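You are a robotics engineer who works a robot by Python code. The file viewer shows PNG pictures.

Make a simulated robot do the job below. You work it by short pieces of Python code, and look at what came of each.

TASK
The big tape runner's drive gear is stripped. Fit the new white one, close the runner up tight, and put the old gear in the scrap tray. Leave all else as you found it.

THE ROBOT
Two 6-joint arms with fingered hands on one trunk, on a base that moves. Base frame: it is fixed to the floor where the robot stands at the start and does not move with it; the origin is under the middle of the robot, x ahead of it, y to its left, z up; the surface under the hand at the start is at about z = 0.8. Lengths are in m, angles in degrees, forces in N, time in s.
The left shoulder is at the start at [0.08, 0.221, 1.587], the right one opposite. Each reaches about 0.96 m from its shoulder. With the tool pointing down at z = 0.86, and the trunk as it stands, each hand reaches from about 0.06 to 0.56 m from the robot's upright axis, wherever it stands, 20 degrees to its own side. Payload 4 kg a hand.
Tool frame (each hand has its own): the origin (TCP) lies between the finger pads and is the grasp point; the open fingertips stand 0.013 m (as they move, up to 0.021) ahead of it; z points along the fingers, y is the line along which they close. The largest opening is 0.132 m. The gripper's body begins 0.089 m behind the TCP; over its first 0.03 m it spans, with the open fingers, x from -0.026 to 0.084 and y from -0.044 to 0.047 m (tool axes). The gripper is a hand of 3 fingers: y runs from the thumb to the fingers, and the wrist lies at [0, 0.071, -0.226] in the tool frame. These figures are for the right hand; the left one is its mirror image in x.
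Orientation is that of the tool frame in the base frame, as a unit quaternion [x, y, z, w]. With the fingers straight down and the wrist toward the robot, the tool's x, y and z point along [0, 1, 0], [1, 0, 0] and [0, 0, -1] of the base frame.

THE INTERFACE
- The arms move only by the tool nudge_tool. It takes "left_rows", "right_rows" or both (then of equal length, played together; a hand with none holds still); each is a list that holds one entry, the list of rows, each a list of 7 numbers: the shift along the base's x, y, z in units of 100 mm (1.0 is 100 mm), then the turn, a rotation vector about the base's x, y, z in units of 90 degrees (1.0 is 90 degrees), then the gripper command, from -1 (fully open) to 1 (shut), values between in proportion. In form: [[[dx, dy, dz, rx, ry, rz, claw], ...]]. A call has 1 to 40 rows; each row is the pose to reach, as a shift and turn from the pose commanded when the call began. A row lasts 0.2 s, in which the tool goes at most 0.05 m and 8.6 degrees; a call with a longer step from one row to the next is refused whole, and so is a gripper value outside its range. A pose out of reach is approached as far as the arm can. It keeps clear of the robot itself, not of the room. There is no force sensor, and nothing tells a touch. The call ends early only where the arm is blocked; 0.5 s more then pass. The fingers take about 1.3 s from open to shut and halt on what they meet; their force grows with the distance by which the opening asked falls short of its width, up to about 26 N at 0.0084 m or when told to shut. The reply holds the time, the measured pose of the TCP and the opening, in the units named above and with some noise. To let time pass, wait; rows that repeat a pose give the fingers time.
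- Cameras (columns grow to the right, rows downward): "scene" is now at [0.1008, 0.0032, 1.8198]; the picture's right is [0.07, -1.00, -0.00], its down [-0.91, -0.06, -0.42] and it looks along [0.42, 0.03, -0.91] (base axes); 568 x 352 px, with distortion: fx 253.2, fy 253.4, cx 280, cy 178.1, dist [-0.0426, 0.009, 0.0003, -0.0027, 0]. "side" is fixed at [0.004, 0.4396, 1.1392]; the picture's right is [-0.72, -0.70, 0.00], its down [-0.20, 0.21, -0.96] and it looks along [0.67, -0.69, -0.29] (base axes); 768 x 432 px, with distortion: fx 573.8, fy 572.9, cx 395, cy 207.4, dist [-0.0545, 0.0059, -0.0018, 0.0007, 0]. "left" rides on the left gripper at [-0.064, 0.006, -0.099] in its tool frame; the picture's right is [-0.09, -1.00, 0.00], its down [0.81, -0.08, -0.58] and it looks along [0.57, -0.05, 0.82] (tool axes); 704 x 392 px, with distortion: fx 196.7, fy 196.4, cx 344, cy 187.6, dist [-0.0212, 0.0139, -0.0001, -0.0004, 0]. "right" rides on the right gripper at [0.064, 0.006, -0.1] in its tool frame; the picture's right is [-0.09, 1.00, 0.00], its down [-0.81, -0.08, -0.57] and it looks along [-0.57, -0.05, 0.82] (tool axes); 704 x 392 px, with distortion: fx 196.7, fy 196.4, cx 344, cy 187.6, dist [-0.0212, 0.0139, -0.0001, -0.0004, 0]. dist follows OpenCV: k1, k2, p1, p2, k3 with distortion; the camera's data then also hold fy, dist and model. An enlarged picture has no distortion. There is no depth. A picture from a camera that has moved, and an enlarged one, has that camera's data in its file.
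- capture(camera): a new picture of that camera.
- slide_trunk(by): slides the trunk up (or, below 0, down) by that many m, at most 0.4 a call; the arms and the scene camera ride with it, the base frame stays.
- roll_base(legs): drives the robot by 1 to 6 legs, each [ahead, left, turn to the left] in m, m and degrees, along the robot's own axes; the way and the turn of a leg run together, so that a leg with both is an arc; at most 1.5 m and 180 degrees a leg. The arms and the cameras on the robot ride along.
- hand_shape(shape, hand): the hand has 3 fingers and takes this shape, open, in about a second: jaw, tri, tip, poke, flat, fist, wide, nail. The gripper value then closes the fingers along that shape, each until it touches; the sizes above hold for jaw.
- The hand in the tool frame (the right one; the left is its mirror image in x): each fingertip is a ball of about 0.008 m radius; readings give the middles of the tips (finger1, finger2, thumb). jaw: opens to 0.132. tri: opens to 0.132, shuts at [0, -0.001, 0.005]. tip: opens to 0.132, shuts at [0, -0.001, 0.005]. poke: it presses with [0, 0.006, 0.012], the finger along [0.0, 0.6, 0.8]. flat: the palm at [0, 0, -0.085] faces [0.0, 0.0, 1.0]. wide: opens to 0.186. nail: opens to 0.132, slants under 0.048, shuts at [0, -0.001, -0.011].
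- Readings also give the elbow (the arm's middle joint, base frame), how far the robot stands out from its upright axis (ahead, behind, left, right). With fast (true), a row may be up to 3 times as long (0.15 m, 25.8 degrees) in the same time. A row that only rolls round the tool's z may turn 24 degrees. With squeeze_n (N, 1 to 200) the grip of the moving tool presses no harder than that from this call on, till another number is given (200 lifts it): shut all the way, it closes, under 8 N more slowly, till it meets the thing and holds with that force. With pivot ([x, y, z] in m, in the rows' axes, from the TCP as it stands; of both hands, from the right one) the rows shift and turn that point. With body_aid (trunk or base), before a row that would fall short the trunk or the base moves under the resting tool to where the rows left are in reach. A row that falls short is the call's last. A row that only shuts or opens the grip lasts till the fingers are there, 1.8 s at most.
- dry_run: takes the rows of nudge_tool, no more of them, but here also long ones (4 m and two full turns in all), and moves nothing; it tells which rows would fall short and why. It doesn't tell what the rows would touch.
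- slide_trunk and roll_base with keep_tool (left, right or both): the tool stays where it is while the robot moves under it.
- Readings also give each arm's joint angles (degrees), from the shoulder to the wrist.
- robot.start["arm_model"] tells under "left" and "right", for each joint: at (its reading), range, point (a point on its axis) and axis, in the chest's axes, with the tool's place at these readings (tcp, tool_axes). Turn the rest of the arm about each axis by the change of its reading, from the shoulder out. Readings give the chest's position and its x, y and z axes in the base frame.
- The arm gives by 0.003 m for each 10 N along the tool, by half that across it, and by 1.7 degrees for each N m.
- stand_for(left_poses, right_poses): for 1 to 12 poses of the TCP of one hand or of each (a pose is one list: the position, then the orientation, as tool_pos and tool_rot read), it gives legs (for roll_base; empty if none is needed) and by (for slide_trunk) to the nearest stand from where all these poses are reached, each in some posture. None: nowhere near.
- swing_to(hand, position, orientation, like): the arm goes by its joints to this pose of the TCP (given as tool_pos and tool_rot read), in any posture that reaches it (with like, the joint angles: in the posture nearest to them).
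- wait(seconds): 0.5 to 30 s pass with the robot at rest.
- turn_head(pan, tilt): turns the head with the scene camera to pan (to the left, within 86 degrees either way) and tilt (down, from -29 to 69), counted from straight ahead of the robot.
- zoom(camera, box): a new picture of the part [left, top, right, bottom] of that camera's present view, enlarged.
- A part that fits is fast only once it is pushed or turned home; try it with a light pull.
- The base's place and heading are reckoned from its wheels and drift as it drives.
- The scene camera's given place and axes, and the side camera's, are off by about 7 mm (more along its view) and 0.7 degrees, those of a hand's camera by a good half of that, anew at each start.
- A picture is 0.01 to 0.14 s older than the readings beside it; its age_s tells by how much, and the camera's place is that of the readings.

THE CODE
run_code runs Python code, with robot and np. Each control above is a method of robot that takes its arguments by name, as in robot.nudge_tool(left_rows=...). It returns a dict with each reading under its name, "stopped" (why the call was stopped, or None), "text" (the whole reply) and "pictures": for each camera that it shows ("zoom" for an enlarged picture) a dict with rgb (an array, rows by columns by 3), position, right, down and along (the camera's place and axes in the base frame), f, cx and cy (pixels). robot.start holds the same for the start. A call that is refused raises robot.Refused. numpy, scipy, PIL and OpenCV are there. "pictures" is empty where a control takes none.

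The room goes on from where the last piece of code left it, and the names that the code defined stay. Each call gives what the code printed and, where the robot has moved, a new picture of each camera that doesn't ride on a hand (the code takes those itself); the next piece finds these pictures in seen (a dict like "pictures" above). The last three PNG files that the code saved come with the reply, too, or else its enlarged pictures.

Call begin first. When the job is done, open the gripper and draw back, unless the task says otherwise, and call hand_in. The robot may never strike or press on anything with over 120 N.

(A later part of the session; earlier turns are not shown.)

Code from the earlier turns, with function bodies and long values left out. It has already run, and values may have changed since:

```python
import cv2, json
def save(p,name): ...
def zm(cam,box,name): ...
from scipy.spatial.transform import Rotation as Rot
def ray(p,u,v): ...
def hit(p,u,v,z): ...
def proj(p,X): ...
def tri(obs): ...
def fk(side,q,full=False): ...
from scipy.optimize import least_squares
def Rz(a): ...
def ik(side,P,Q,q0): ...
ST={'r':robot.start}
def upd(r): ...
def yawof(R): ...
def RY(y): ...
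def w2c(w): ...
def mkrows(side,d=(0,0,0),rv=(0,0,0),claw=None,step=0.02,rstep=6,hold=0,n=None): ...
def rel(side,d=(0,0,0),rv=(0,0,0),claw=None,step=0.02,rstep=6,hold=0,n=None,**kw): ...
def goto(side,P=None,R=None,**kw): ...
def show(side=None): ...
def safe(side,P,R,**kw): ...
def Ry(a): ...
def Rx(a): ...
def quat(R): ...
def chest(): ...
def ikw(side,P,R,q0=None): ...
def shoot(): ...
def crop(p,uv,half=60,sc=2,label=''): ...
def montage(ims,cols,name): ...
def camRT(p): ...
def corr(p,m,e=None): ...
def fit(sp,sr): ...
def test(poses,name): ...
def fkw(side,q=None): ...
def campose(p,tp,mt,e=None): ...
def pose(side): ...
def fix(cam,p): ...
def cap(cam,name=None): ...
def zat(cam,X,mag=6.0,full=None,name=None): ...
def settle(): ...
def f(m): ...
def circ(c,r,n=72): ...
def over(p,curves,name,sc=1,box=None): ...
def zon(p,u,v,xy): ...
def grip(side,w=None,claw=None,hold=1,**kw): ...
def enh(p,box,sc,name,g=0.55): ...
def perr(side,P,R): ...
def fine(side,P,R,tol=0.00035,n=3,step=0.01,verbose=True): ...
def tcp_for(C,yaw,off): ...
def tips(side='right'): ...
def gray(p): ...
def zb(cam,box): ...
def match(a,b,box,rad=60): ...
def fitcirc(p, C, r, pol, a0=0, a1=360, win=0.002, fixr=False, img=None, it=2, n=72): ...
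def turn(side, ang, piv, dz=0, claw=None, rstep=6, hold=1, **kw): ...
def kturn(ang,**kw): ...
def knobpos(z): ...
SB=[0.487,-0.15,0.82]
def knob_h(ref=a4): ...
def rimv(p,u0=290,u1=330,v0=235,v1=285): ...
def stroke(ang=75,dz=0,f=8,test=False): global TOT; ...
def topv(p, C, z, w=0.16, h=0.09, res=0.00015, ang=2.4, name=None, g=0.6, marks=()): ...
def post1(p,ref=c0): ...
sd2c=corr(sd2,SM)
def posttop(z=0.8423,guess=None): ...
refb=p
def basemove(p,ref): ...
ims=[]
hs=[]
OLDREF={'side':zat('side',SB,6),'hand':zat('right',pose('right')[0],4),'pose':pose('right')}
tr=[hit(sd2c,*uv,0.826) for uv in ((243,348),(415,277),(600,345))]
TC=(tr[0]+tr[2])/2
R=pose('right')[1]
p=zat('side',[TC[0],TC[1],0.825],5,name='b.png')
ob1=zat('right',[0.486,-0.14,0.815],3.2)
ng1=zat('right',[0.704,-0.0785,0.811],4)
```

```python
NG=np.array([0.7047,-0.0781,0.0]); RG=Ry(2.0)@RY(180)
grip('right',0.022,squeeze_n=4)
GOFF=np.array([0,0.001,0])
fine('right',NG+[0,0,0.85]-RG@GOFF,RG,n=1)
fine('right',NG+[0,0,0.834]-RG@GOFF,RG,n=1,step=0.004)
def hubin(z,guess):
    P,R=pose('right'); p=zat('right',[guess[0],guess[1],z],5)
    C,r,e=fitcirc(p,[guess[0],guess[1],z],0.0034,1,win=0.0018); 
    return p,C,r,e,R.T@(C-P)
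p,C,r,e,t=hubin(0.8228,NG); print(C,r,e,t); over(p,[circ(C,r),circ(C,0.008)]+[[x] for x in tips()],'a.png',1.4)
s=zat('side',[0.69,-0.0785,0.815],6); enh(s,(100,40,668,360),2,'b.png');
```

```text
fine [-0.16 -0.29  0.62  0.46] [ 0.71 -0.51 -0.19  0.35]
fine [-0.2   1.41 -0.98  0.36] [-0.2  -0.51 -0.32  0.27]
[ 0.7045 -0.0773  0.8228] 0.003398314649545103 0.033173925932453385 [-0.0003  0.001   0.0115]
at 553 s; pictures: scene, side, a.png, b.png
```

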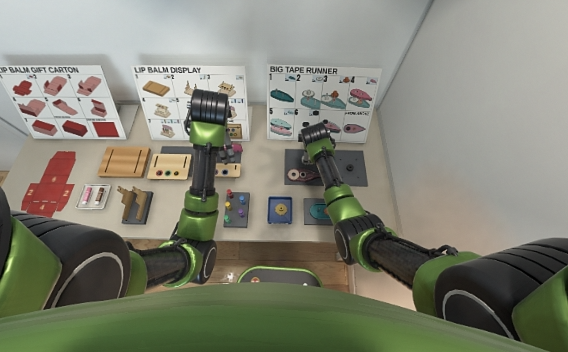

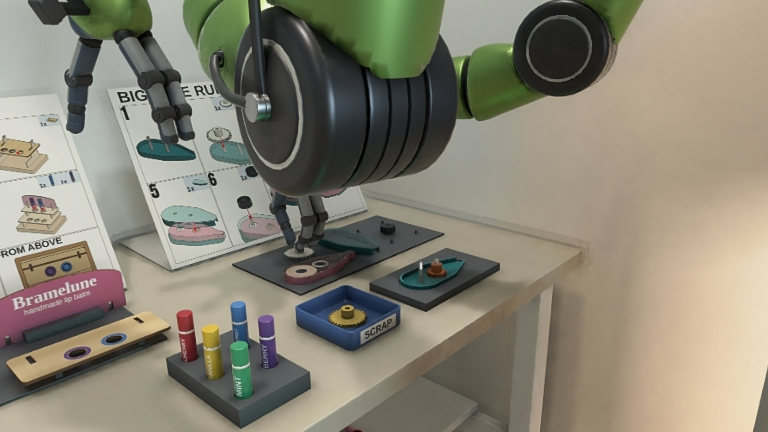

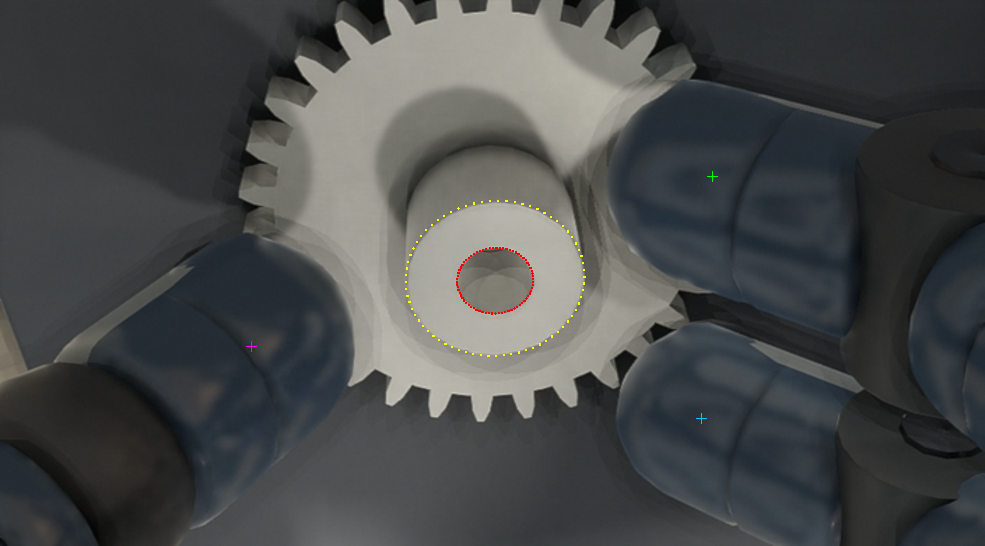

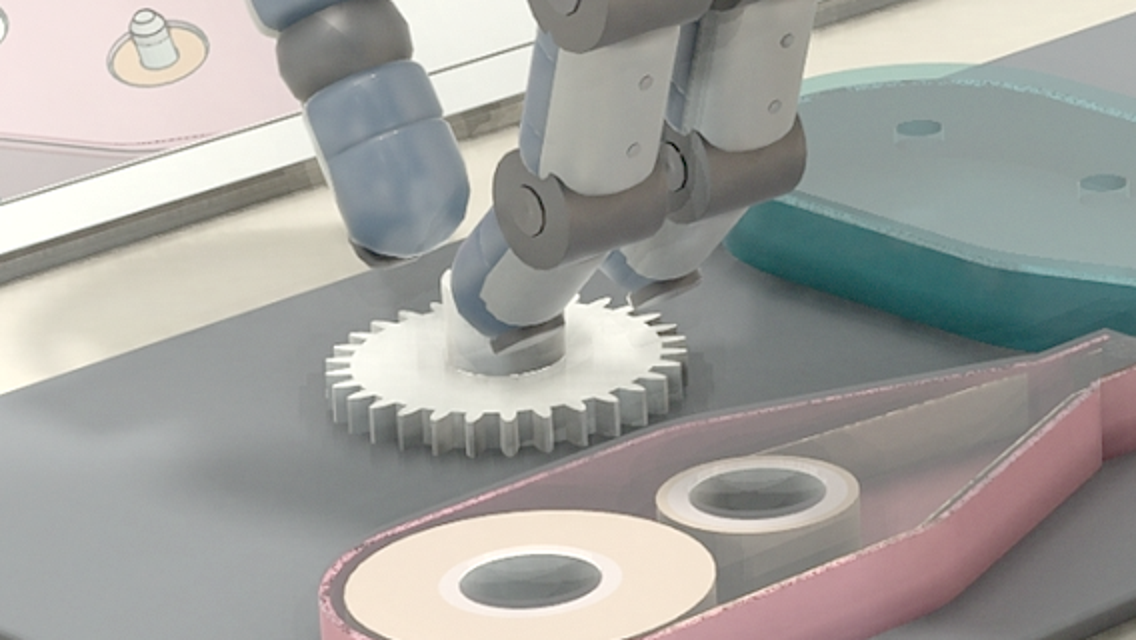

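```python
rel('right',(0,0,0.8260-pose('right')[0][2]),step=0.002,hold=1); show('right'); print(tips())
p,C,r,e,t=hubin(0.8228,C); print(C,r,e,t); h0=p; s0_=zat('side',[0.69,-0.0785,0.815],6)
r=grip('right',claw=1,squeeze_n=2,hold=3); print(r['right_grip_width'],r['right_fingertips']); show('right'); print(tips())
p,C,r,e,t=hubin(0.8228,C); print(C,r,e,t); s1_=zat('side',[0.69,-0.0785,0.815],6)
montage([enh(h0,(0,0,704,390),1.2,None,1),enh(p,(0,0,704,390),1.2,None,1)],1,'a.png')
montage([enh(s0_,(150,60,568,320),2,None,1),enh(s1_,(150,60,568,320),2,None,1)],1,'b.png')
```

```text
right [ 0.7061 -0.0778  0.8249] yaw -179.9 z [-0.0335 -0.0041 -0.9994] w 0.0235 q [-17.1, 17.6, 0.0, 65.8, -14.3, -47.6, -156.8]
[array([ 0.6867, -0.0896,  0.8207]), array([ 0.6874, -0.0658,  0.8207]), array([ 0.726 , -0.0774,  0.8206])]
[ 0.7034 -0.0783  0.8228] 0.0033633549433558165 0.03607427646129231 [0.0005 0.0026 0.0021]
0.0098 [[0.0124, 0.0148, 0.0048], [-0.0117, 0.0162, 0.0049], [-0.0006, -0.0103, 0.0031]]
right [ 0.7066 -0.0776  0.8255] yaw -179.9 z [-0.0318 -0.0035 -0.9995] w 0.0098 q [-17.1, 17.6, 0.0, 65.9, -14.3, -47.6, -156.8]
[array([ 0.6917, -0.0901,  0.8213]), array([ 0.6903, -0.066 ,  0.8211]), array([ 0.7168, -0.077 ,  0.8221])]
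[ 0.703  -0.0795  0.8228] 0.0023048951533578463 0.22016365670626728 [0.0019 0.0036 0.0029]
at 556 s; pictures: scene, side, a.png, b.png
```

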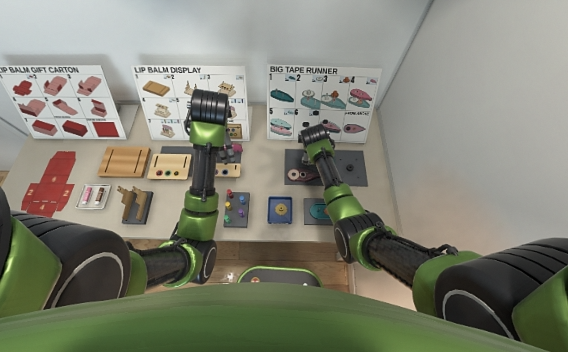

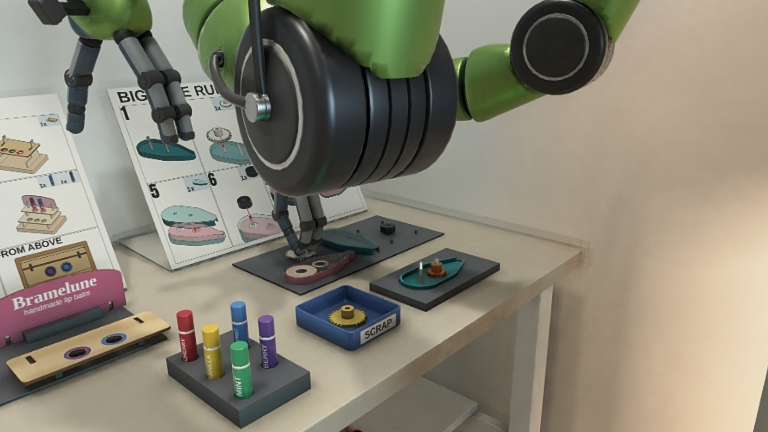

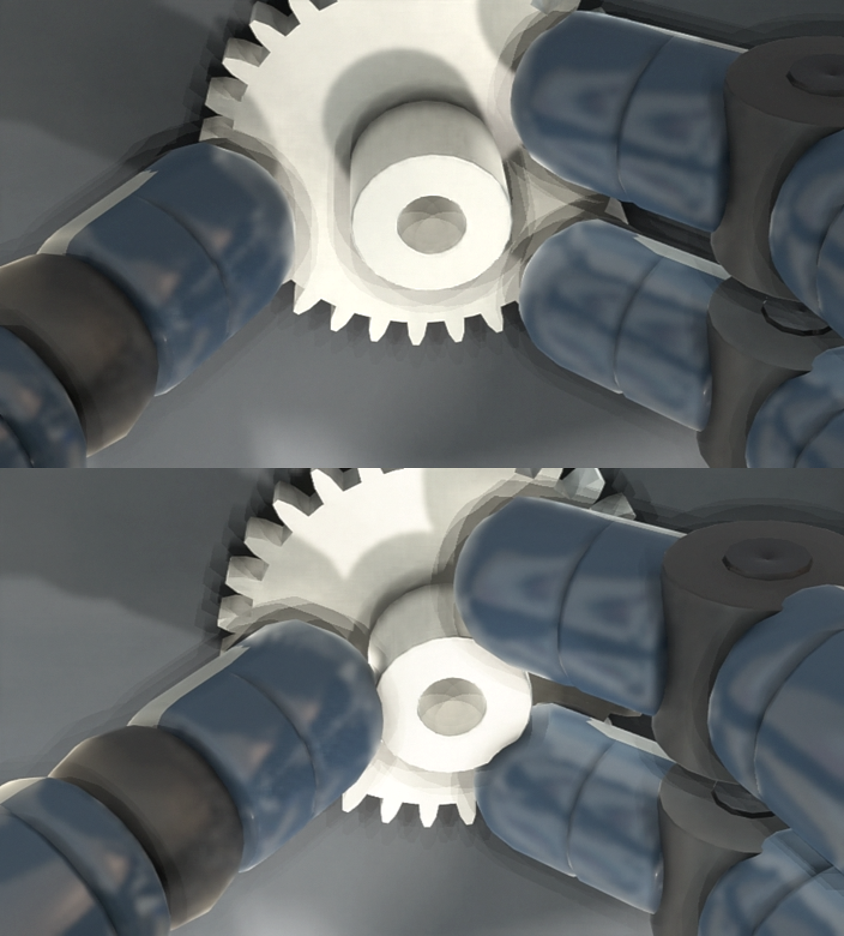

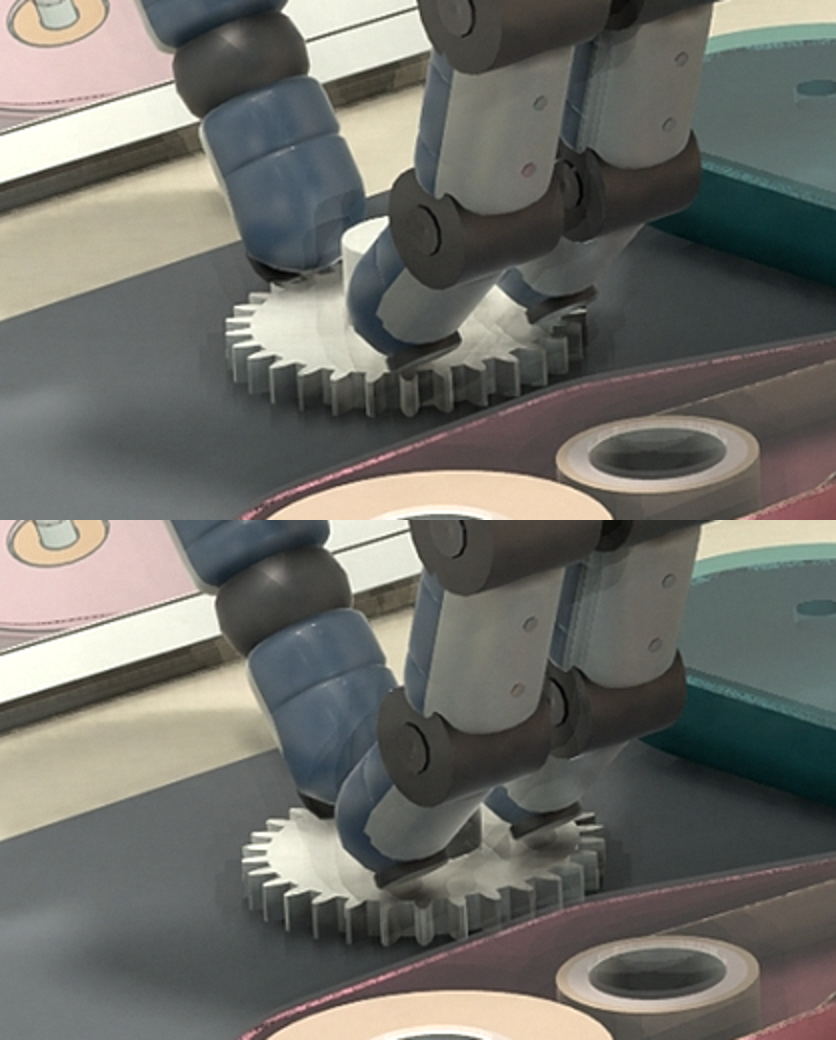

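```python
rel('right',(0,0,0.006),step=0.0015,hold=2); r=ST['r']; print(r['right_grip_width'],r['right_fingertips'])
s1_=zat('side',[0.69,-0.0785,0.815],6); h1=zat('right',pose('right')[0],4)
rel('right',(0,0,0.045),step=0.005); r=ST['r']; print(r['right_grip_width'],r['right_fingertips'])
safe('right',[0.4895,-0.1205,0.878],RG,step=0.008); goto('right',[0.4895,-0.1205,0.872],RG,step=0.003,hold=2); show('right'); r=ST['r']; print(r['right_grip_width'],r['right_fingertips'])
s2_=zat('side',SB,6); h2=zat('right',pose('right')[0],4)
montage([enh(x,(0,0,704,390),1,None,1) for x in (h1,h2,OLDREF['hand'])],1,'a.png')
montage([enh(s2_,(130,0,500,340),2,None,0.8),enh(OLDREF['side'],(130,0,500,340),2,None,0.8)],2,'b.png')
```

```text
0.01 [[0.0115, 0.0138, 0.0046], [-0.0124, 0.015, 0.0053], [-0.0006, -0.0103, 0.0031]]
0.01 [[0.0115, 0.0138, 0.0046], [-0.0124, 0.015, 0.0053], [-0.0006, -0.0103, 0.0031]]
right [ 0.489  -0.1211  0.8714] yaw -179.9 z [-0.0445 -0.0041 -0.999 ] w 0.01 q [-21.8, -17.4, 0.0, 112.7, -15.1, -60.9, -155.0]
0.01 [[0.0115, 0.0138, 0.0046], [-0.0124, 0.015, 0.0053], [-0.0006, -0.0103, 0.0031]]
at 566 s; pictures: scene, side, a.png, b.png
```

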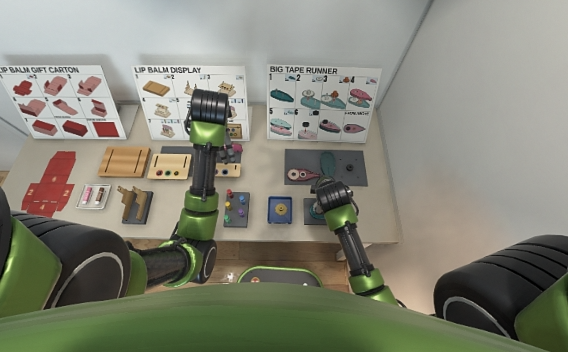

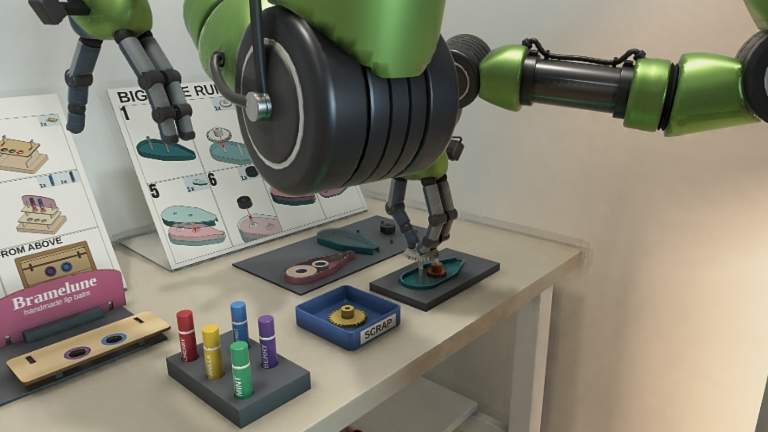

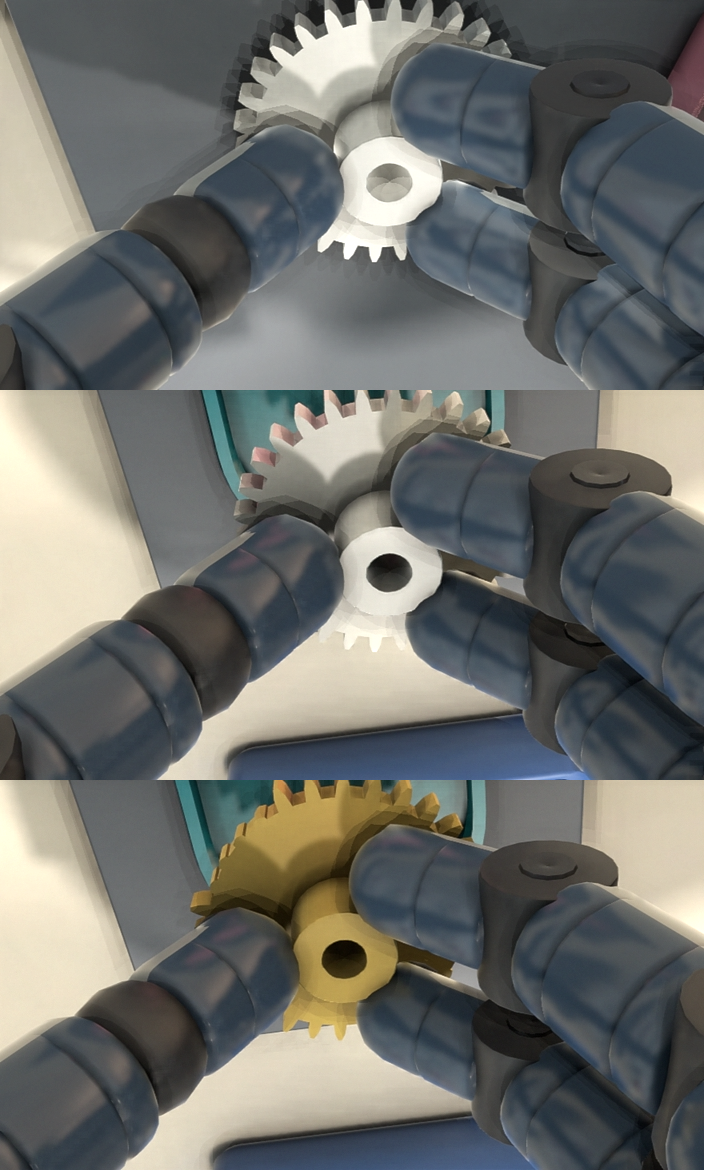

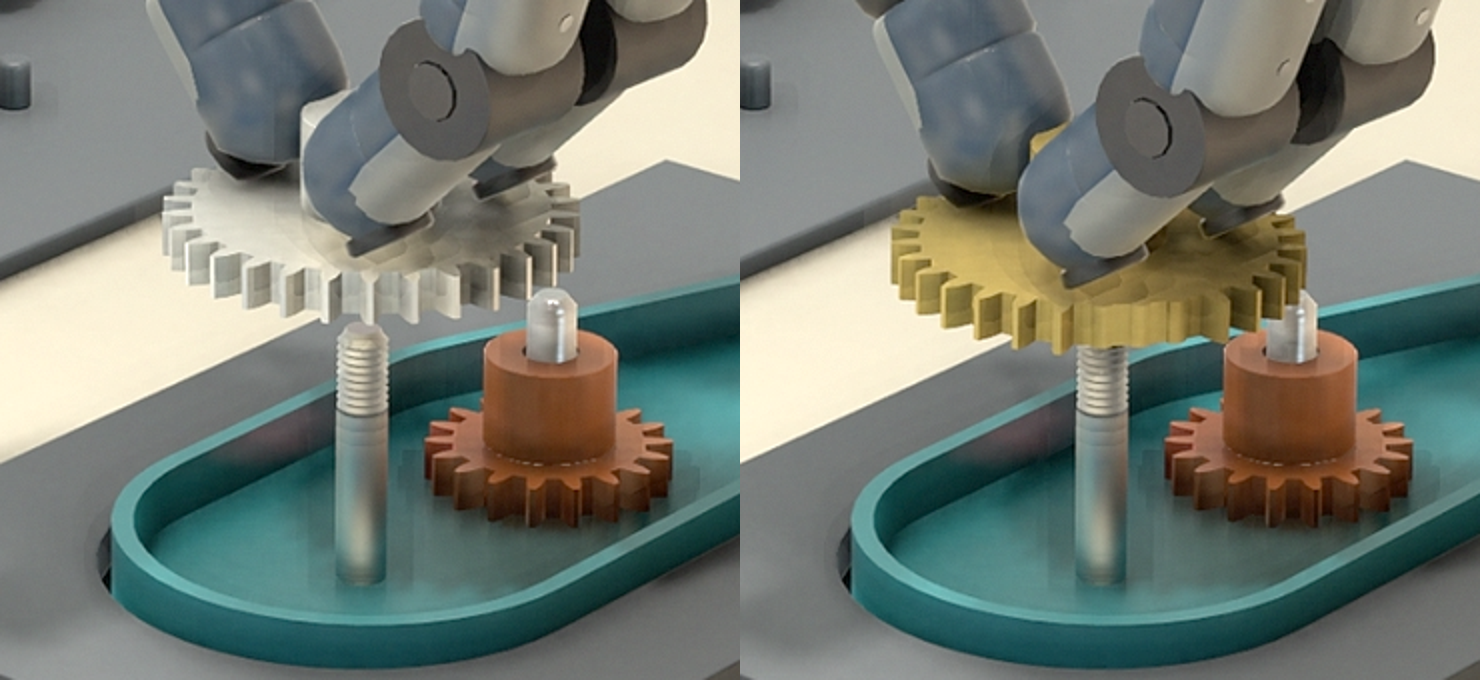

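```python
hA=zat('right',[0.486,-0.143,0.84],3.0)
im=enh(hA,(0,0,704,390),2,'a.png',0.9)
enh(ob1,(200,0,520,390),2.5,'b.png',1)
```

```text
at 566 s; pictures: a.png, b.png
```

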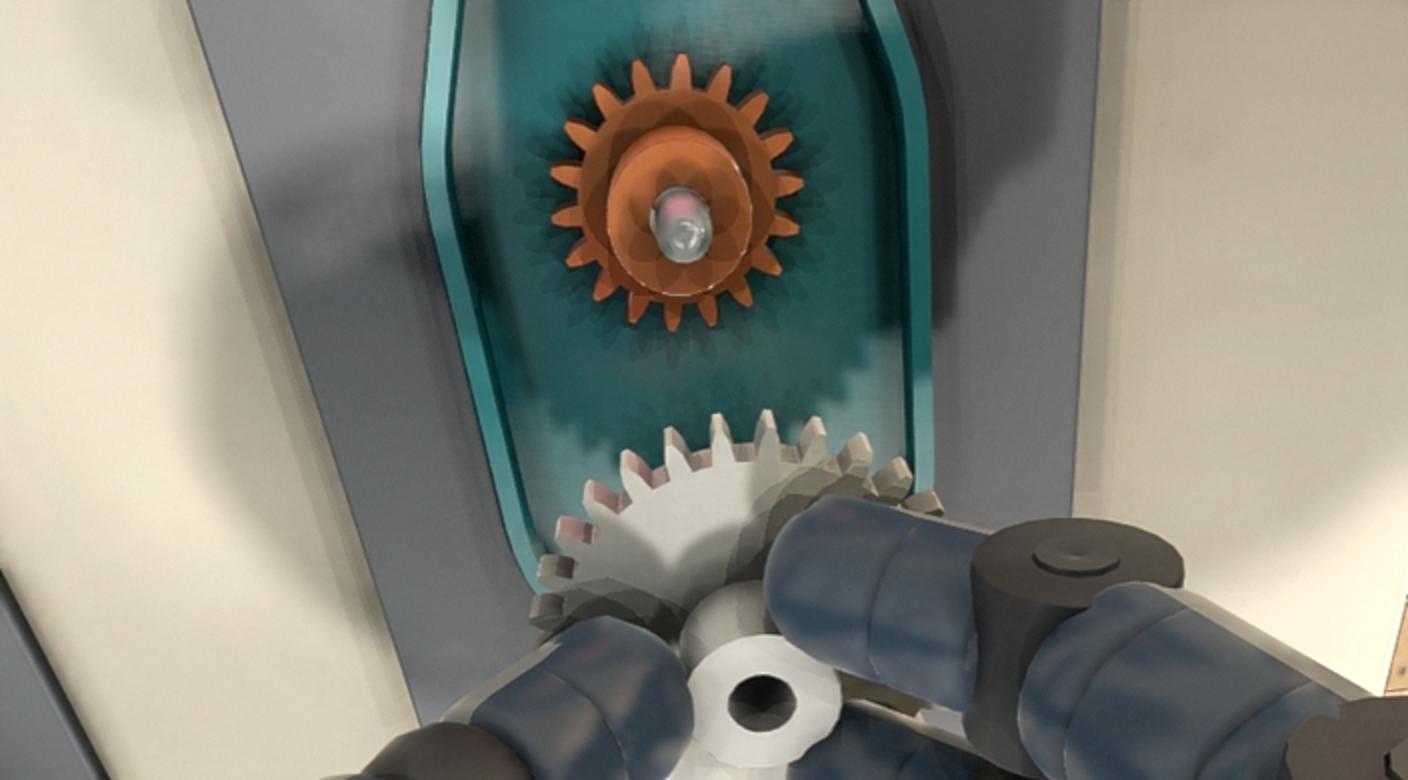

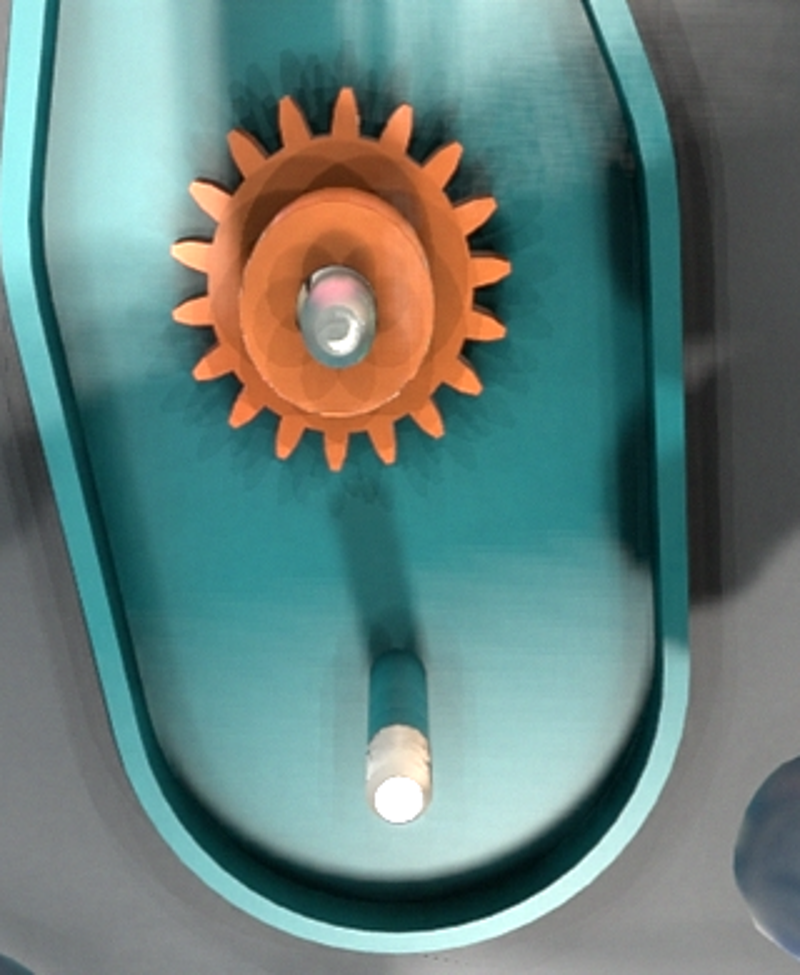

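```python
def up(u,v,sc,o=(0,0)): return ((u+.5)/sc-.5+o[0],(v+.5)/sc-.5+o[1])
Z1,Z2=0.8423,0.8353
A1=hit(ob1,*up(399,798,2.5,(200,0)),Z1); A2=hit(ob1,*up(338,333,2.5,(200,0)),Z2); D12=A1-A2; print(A1,A2,D12,np.degrees(np.arctan2(-D12[0],D12[1])))
def shift(p,d):
    q=dict(p); q['position']=np.array(p['position'])+d; return q
# side-camera laterals of the posts
lat=np.array(s2_['right']).copy(); 
S1=hit(s2_,*up(362,329,2,(130,0)),Z1); S2=hit(s2_,*up(551,296,2,(130,0)),Z2); print('side',S1,S2,(S1-A1)@lat*1000,(S2-A2)@lat*1000)
B2=hit(hA,*up(686,237,2),Z2); dH=A2-B2; print('hand offset',dH*1000)
hAc=shift(hA,dH); h2c=shift(h2,dH); s2c=shift(s2_,lat*((A1-S1)@lat))
ob=[(hAc,*up(*uv,2)) for uv in ((718,426),(768,424),(816,433),(672,443),(630,472),(858,450))]+[(h2c,*uv) for uv in ((325,250),(349,260),(375,262),(401,259))]+[(s2c,*up(*uv,2,(130,0))) for uv in ((368,283),(329,281),(406,281),(285,276),(249,266),(214,252),(187,236))]
def gearpts(x,r=0.024,dz=0):
    a=np.radians(x[5]+12*np.arange(30)); Rg=Rot.from_rotvec([x[3],x[4],0]).as_matrix()
    return x[:3]+(Rg@np.c_[r*np.cos(a),r*np.sin(a),0*a+dz].T).T,Rg
def f(x):
    T_,Rg=gearpts(x); out=[]
    for p,u,v in ob:
        d=proj(p,T_)-(u,v); out+=list(d[np.argmin((d**2).sum(1))])
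    top=x[:3]+Rg@[0,0,0.012]
    out+=list((proj(hAc,top)[0]-up(762,703,2))*2)
    return np.array(out)
best=min((least_squares(f,[0.4855,-0.121,0.856,0,0,ph],x_scale=[1e-3]*3+[.01,.01,1],loss='soft_l1') for ph in (-92,-89,-86,-83)),key=lambda s:s.cost)
x=best.x; print(x[:3],np.degrees(x[3:5]),x[5],np.round(best.fun,1)); T_,Rg=gearpts(x); bot=x[:3]-Rg@[0,0,0.006]; print('bottom',bot,(bot-A1)*1000)
P,R=pose('right'); GIN=(R.T@(bot-dH-P),R.T@Rg); print(GIN[0])
over(s2c,[T_,gearpts(x,dz=-0.006)[0]],'a.png',3,(180,40,450,200)); over(hAc,[T_,circ(x[:3]+Rg@[0,0,0.012],0.008)],'b.png',3,(240,180,520,390));
```

```text
[ 0.4857 -0.1208  0.8423] [ 0.4876 -0.1569  0.8353] [-0.0019  0.0361  0.007 ] 2.9515621314233056
side [ 0.4853 -0.1214  0.8423] [ 0.487  -0.1576  0.8353] 0.7083838184759783 0.9262996784000199
hand offset [1.2118 1.026  0.    ]
[ 0.4845 -0.1206  0.8579] [-0.2992  0.5072] -84.63061644155736 [-1.2  0.2  0.4 -1.1  2.5 -2.4 -3.7 -0.7 -5.5 -2.8  5.7 -2.5 -4.4  2.5
 -1.3 -0.4  0.9  0.1  3.4  0.8  1.7 -0.4 -1.3 -0.2  5.3 -0.2 -0.8 -0.3
 -2.3  0.6 -1.3  2.1 -0.6  3.5  1.   2.8]
bottom [ 0.4844 -0.1206  0.8519] [-1.3453  0.25    9.6492]
[0.0004 0.0049 0.0197]
at 566 s; pictures: a.png, b.png
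```

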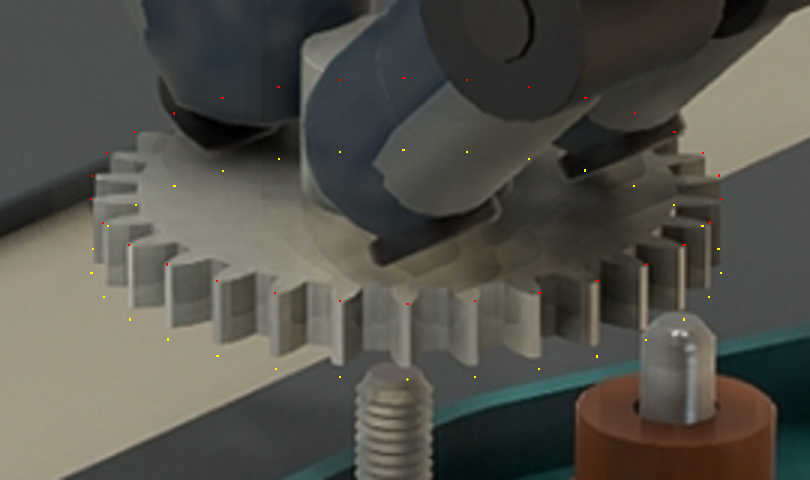

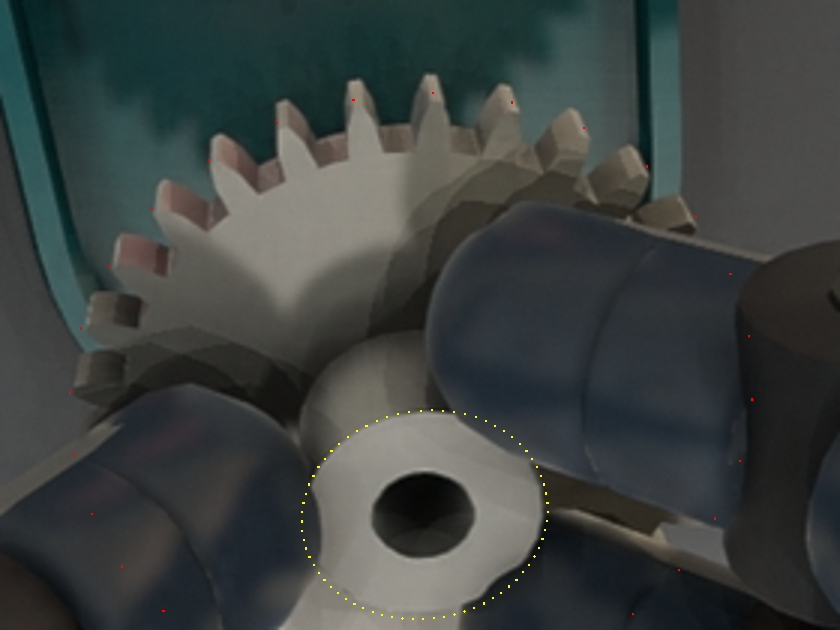

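```python
from scipy.ndimage import binary_fill_holes,label
def orange_c(p,z=0.8135):
    res=0.0001; g=(np.arange(400)-200)*res; xx,yy=np.meshgrid(A2[0]+g,A2[1]+g)
    uv=proj(p,np.c_[xx.ravel(),yy.ravel(),0*xx.ravel()+z]).astype(np.float32).reshape(400,400,2)
    a=cv2.remap(np.asarray(p['rgb']).astype(np.uint8),uv[...,0],uv[...,1],cv2.INTER_LINEAR).astype(float)
    m=binary_fill_holes(a[...,0]>1.25*a[...,1]+3); L,n=label(m); m=L==np.argmax(np.bincount(L[m]))
    return np.array([xx[m].mean(),yy[m].mean(),0]),m.sum()
OC,n0=orange_c(ob1); print(OC,n0,orange_c(hAc))
def gear_off():
    P,R=pose('right'); h=zat('right',[0.486,-0.143,0.84],3.0); c,n=orange_c(h); d=OC-c
    bot=P+R@GIN[0]+d; s=zat('side',SB,6); m,q=match(s2_,s,(205,112,400,150),70)
    print('hand: bottom-post',np.round((bot-A1)*1000,2),'d',np.round(d*1000,2),n,'| side lateral mm',round((m[0]+4.75)*0.228,2),'drop mm',round(m[1]/4.05,2),round(q,2),'tilt',np.round(np.degrees((R@GIN[1])[:2,2]),2))
    return bot-A1,h,s
gear_off()
P,R=pose('right'); turn('right',-1.5,P+R@GIN[0])
rel('right',(0.0013,-0.0002,-0.007),step=0.002,hold=2)
o,h,s=gear_off(); enh(s,(130,0,500,340),2,'a.png',0.8); save(h,'b.png')
```

```text
[ 0.488  -0.1571  0.    ] 57521 (array([ 0.4881, -0.157 ,  0.    ]), np.int64(57895))
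hand: bottom-post [-1.41  0.09  9.65] d [1.14 0.87 0.  ] 57935 | side lateral mm 1.08 drop mm 0.0 1.0 tilt [0.51 0.3 ]
hand: bottom-post [-1.31 -0.66  4.32] d [0.15 0.35 0.  ] 58878 | side lateral mm 0.7 drop mm 6.13 0.95 tilt [-0.04  0.25]
at 568 s; pictures: scene, side, a.png, b.png
```

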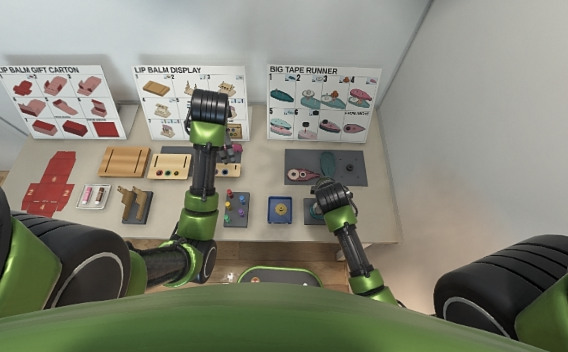

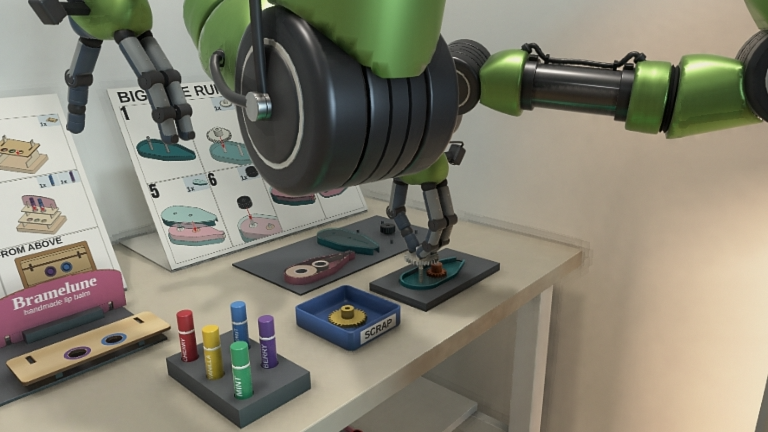

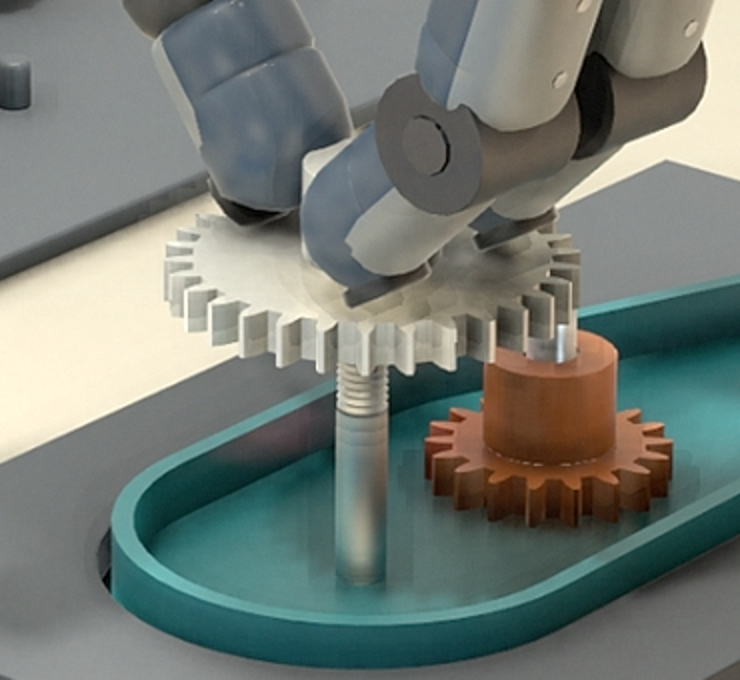

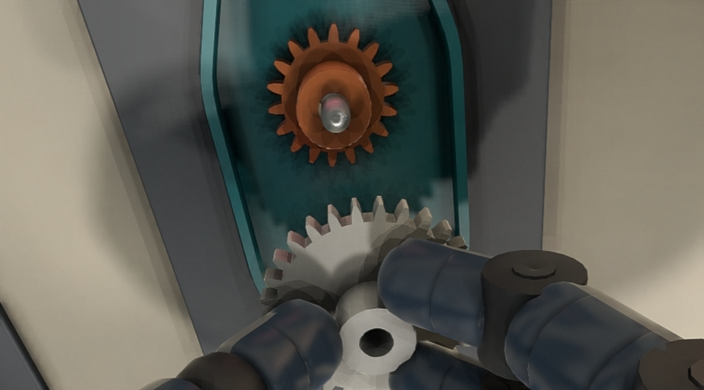

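```python
for i in range(4):
    rel('right',(-o[0]*0.8,-o[1]*0.8,-0.001 if i==0 else 0),hold=2); o,h,s=gear_off()
    if np.linalg.norm(o[:2])<0.0005: break
enh(s,(130,0,500,340),2,'a.png',0.8); show('right')
```

```text
hand: bottom-post [-0.34  0.36  2.89] d [-0.01  0.18  0.  ] 58793 | side lateral mm -0.7 drop mm 7.71 0.94 tilt [-0.08  0.16]
right [ 0.491  -0.1203  0.8647] yaw 178.5 z [-0.0343 -0.0008 -0.9994] w 0.01 q [-22.2, -17.3, 0.0, 111.4, -16.7, -59.7, -152.3]
at 569 s; pictures: scene, side, a.png
```

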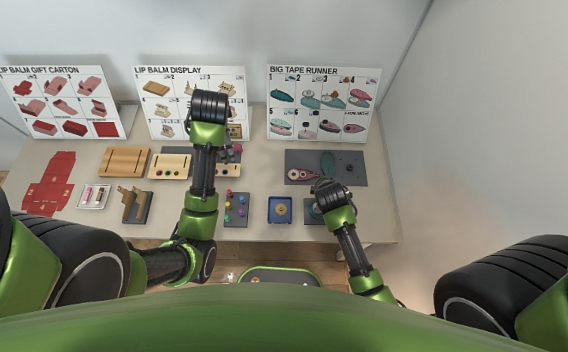

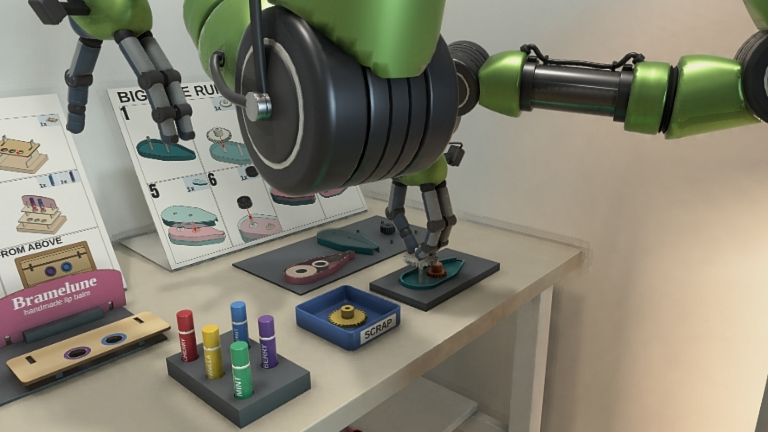

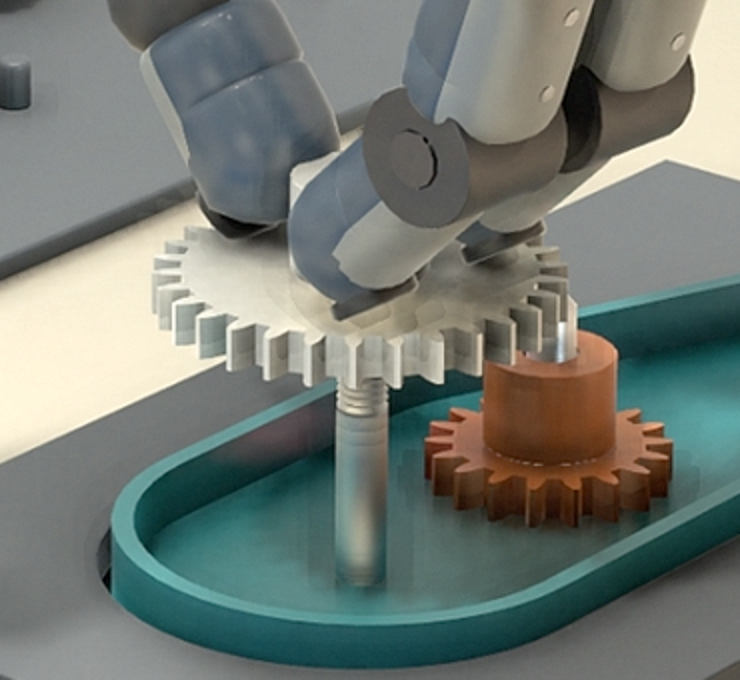

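```python
P,R=pose('right'); uv=proj(cap('right'),P)[0]; HB=[uv[0]-88,uv[1]-55,uv[0]+88,uv[1]+43]
hr=zb('right',HB); u,v=proj(hr,P+R@(GIN[0]+GIN[1]@[0,0,0.018]))[0]; print(u,v)
def inhand(h): 
    a,ma=match(hr,h,(int(u-45),int(v-40),int(u+50),int(v+40)),30); b,mb=match(hr,h,(int(u-110),int(v-175),int(u+20),int(v-110)),30); return np.round(a,1),round(ma,2),np.round(b,1),round(mb,2)
ims=[];hs=[]
for i in range(7):
    rel('right',(0,0,-0.002),step=0.001,hold=1); h=zb('right',HB); ih=inhand(h); print(pose('right')[0],ih)
    bad=np.abs(ih[0]).max()>9 or np.abs(ih[2]).max()>9
    if i in (3,6) or bad: ims.append(enh(zat('side',SB,6),(130,40,500,340),2,None,0.8)); hs.append(enh(h,(0,0,704,390),1,None,1))
    if bad: break
montage(ims,2,'a.png'); montage(hs,2,'b.png')
```

```text
389.6786315766582 207.65434251143185
[ 0.4907 -0.1207  0.8622] (array([0., 0.], dtype=float32), 1.0, array([-0.,  0.], dtype=float32), 1.0)
[ 0.4911 -0.1204  0.8597] (array([-0.1,  0.1], dtype=float32), 1.0, array([ 0.4, -0.9], dtype=float32), 0.99)
[ 0.49   -0.1203  0.8574] (array([-0.5,  0.2], dtype=float32), 0.99, array([ 0. , -0.7], dtype=float32), 0.99)
[ 0.4902 -0.1211  0.8556] (array([-0.5,  0.2], dtype=float32), 0.99, array([ 0. , -0.7], dtype=float32), 0.99)
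[ 0.4901 -0.1207  0.8538] (array([-0.5,  0.2], dtype=float32), 0.99, array([ 0. , -0.7], dtype=float32), 0.99)
[ 0.4906 -0.1218  0.8521] (array([-0.6,  0.3], dtype=float32), 0.99, array([-0.4,  0.4], dtype=float32), 0.99)
[ 0.4911 -0.1215  0.8507] (array([0.2, 2.4], dtype=float32), 0.98, array([2.2, 0.6], dtype=float32), 0.97)
at 574 s; pictures: scene, side, a.png, b.png
```

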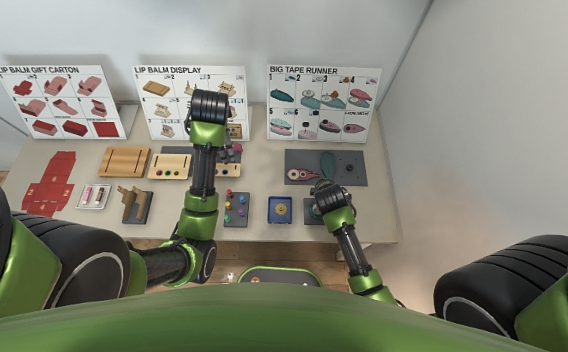

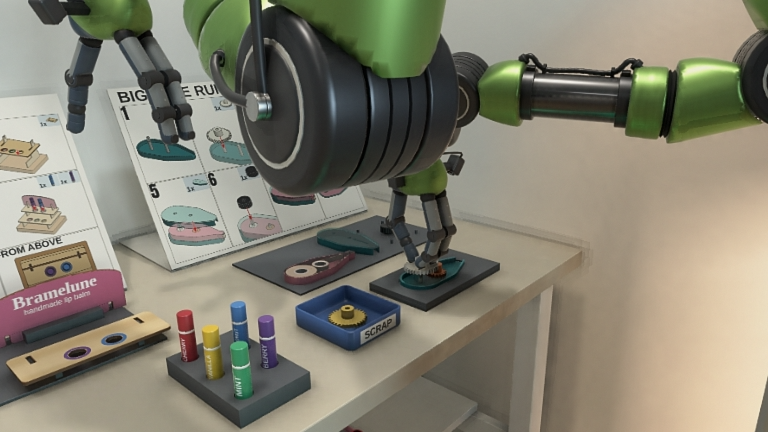

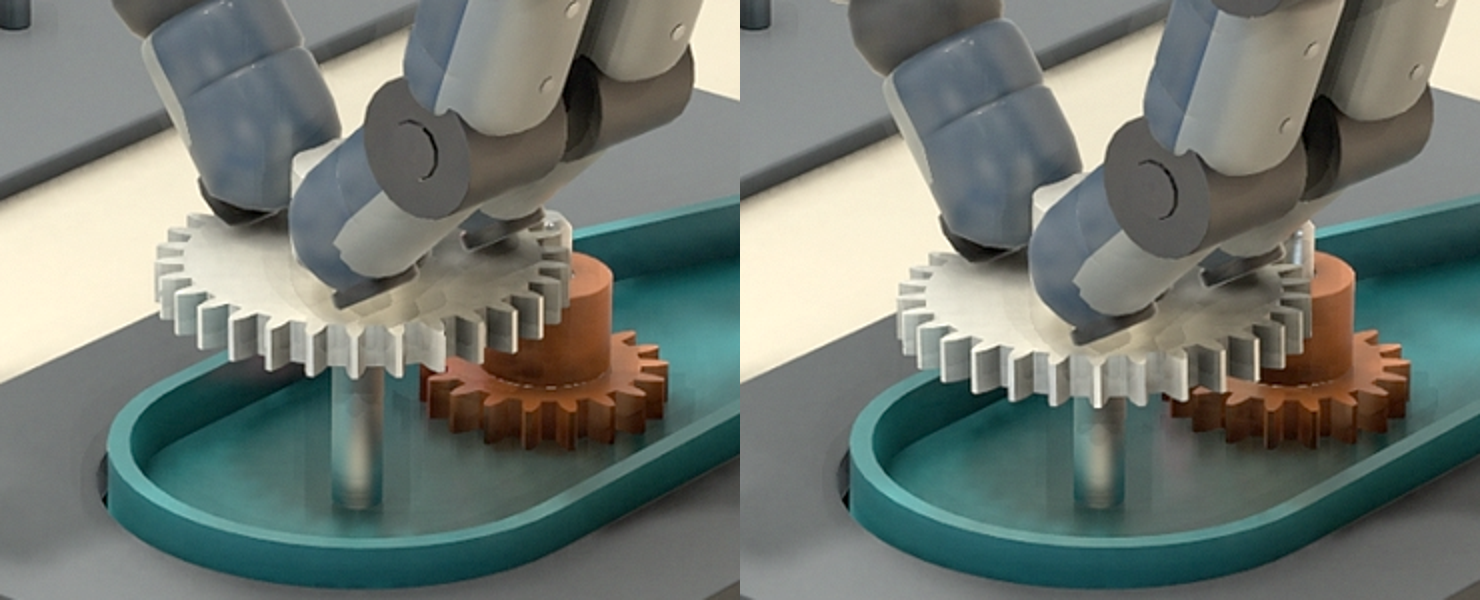

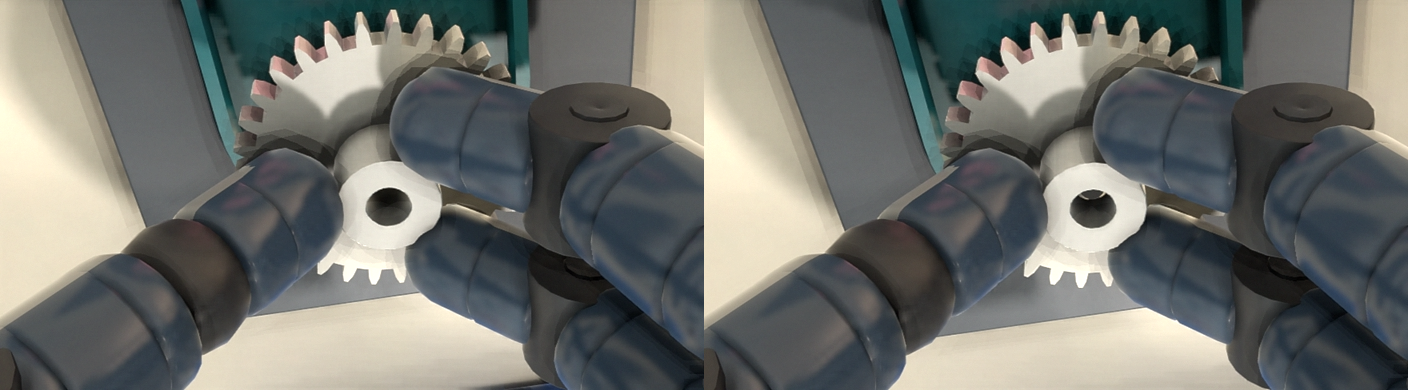

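```python
for i in range(7):
    rel('right',(0,0.00008,-0.002),step=0.001,hold=1); h=zb('right',HB); ih=inhand(h); print(pose('right')[0],ih)
    bad=np.abs(ih[0]).max()>10 or np.abs(ih[2]).max()>10
    if bad or pose('right')[0][2]<0.8378: break
enh(zat('side',SB,6),(130,60,500,360),2.5,'a.png',0.8); hm=zat('right',[0.487,-0.141,0.817],6,name='b.png')
topv(hm,[0.487,-0.141],0.816,w=0.05,h=0.04,res=0.00005,ang=0,name='c.png',g=1);
```

```text
[ 0.4911 -0.1206  0.8482] (array([-1.7,  4.3], dtype=float32), 0.61, array([-0.5, -0.3], dtype=float32), 0.98)
[ 0.4904 -0.1216  0.8459] (array([-0.9,  0.7], dtype=float32), 0.5, array([0. , 0.7], dtype=float32), 0.98)
[ 0.4907 -0.1216  0.8442] (array([-1. ,  0.4], dtype=float32), 0.5, array([-0.9,  0.5], dtype=float32), 0.99)
[ 0.4916 -0.1201  0.8434] (array([-0.9,  0.5], dtype=float32), 0.43, array([-0.2, -0.1], dtype=float32), 0.98)
[ 0.4909 -0.1217  0.839 ] (array([ 0. , -3.7], dtype=float32), 0.64, array([-0.4,  0.4], dtype=float32), 0.98)
[ 0.491  -0.1211  0.8374] (array([ 0.1, -1.5], dtype=float32), 0.59, array([-0.5,  0.2], dtype=float32), 0.97)
at 580 s; pictures: scene, side, a.png, b.png, c.png
```

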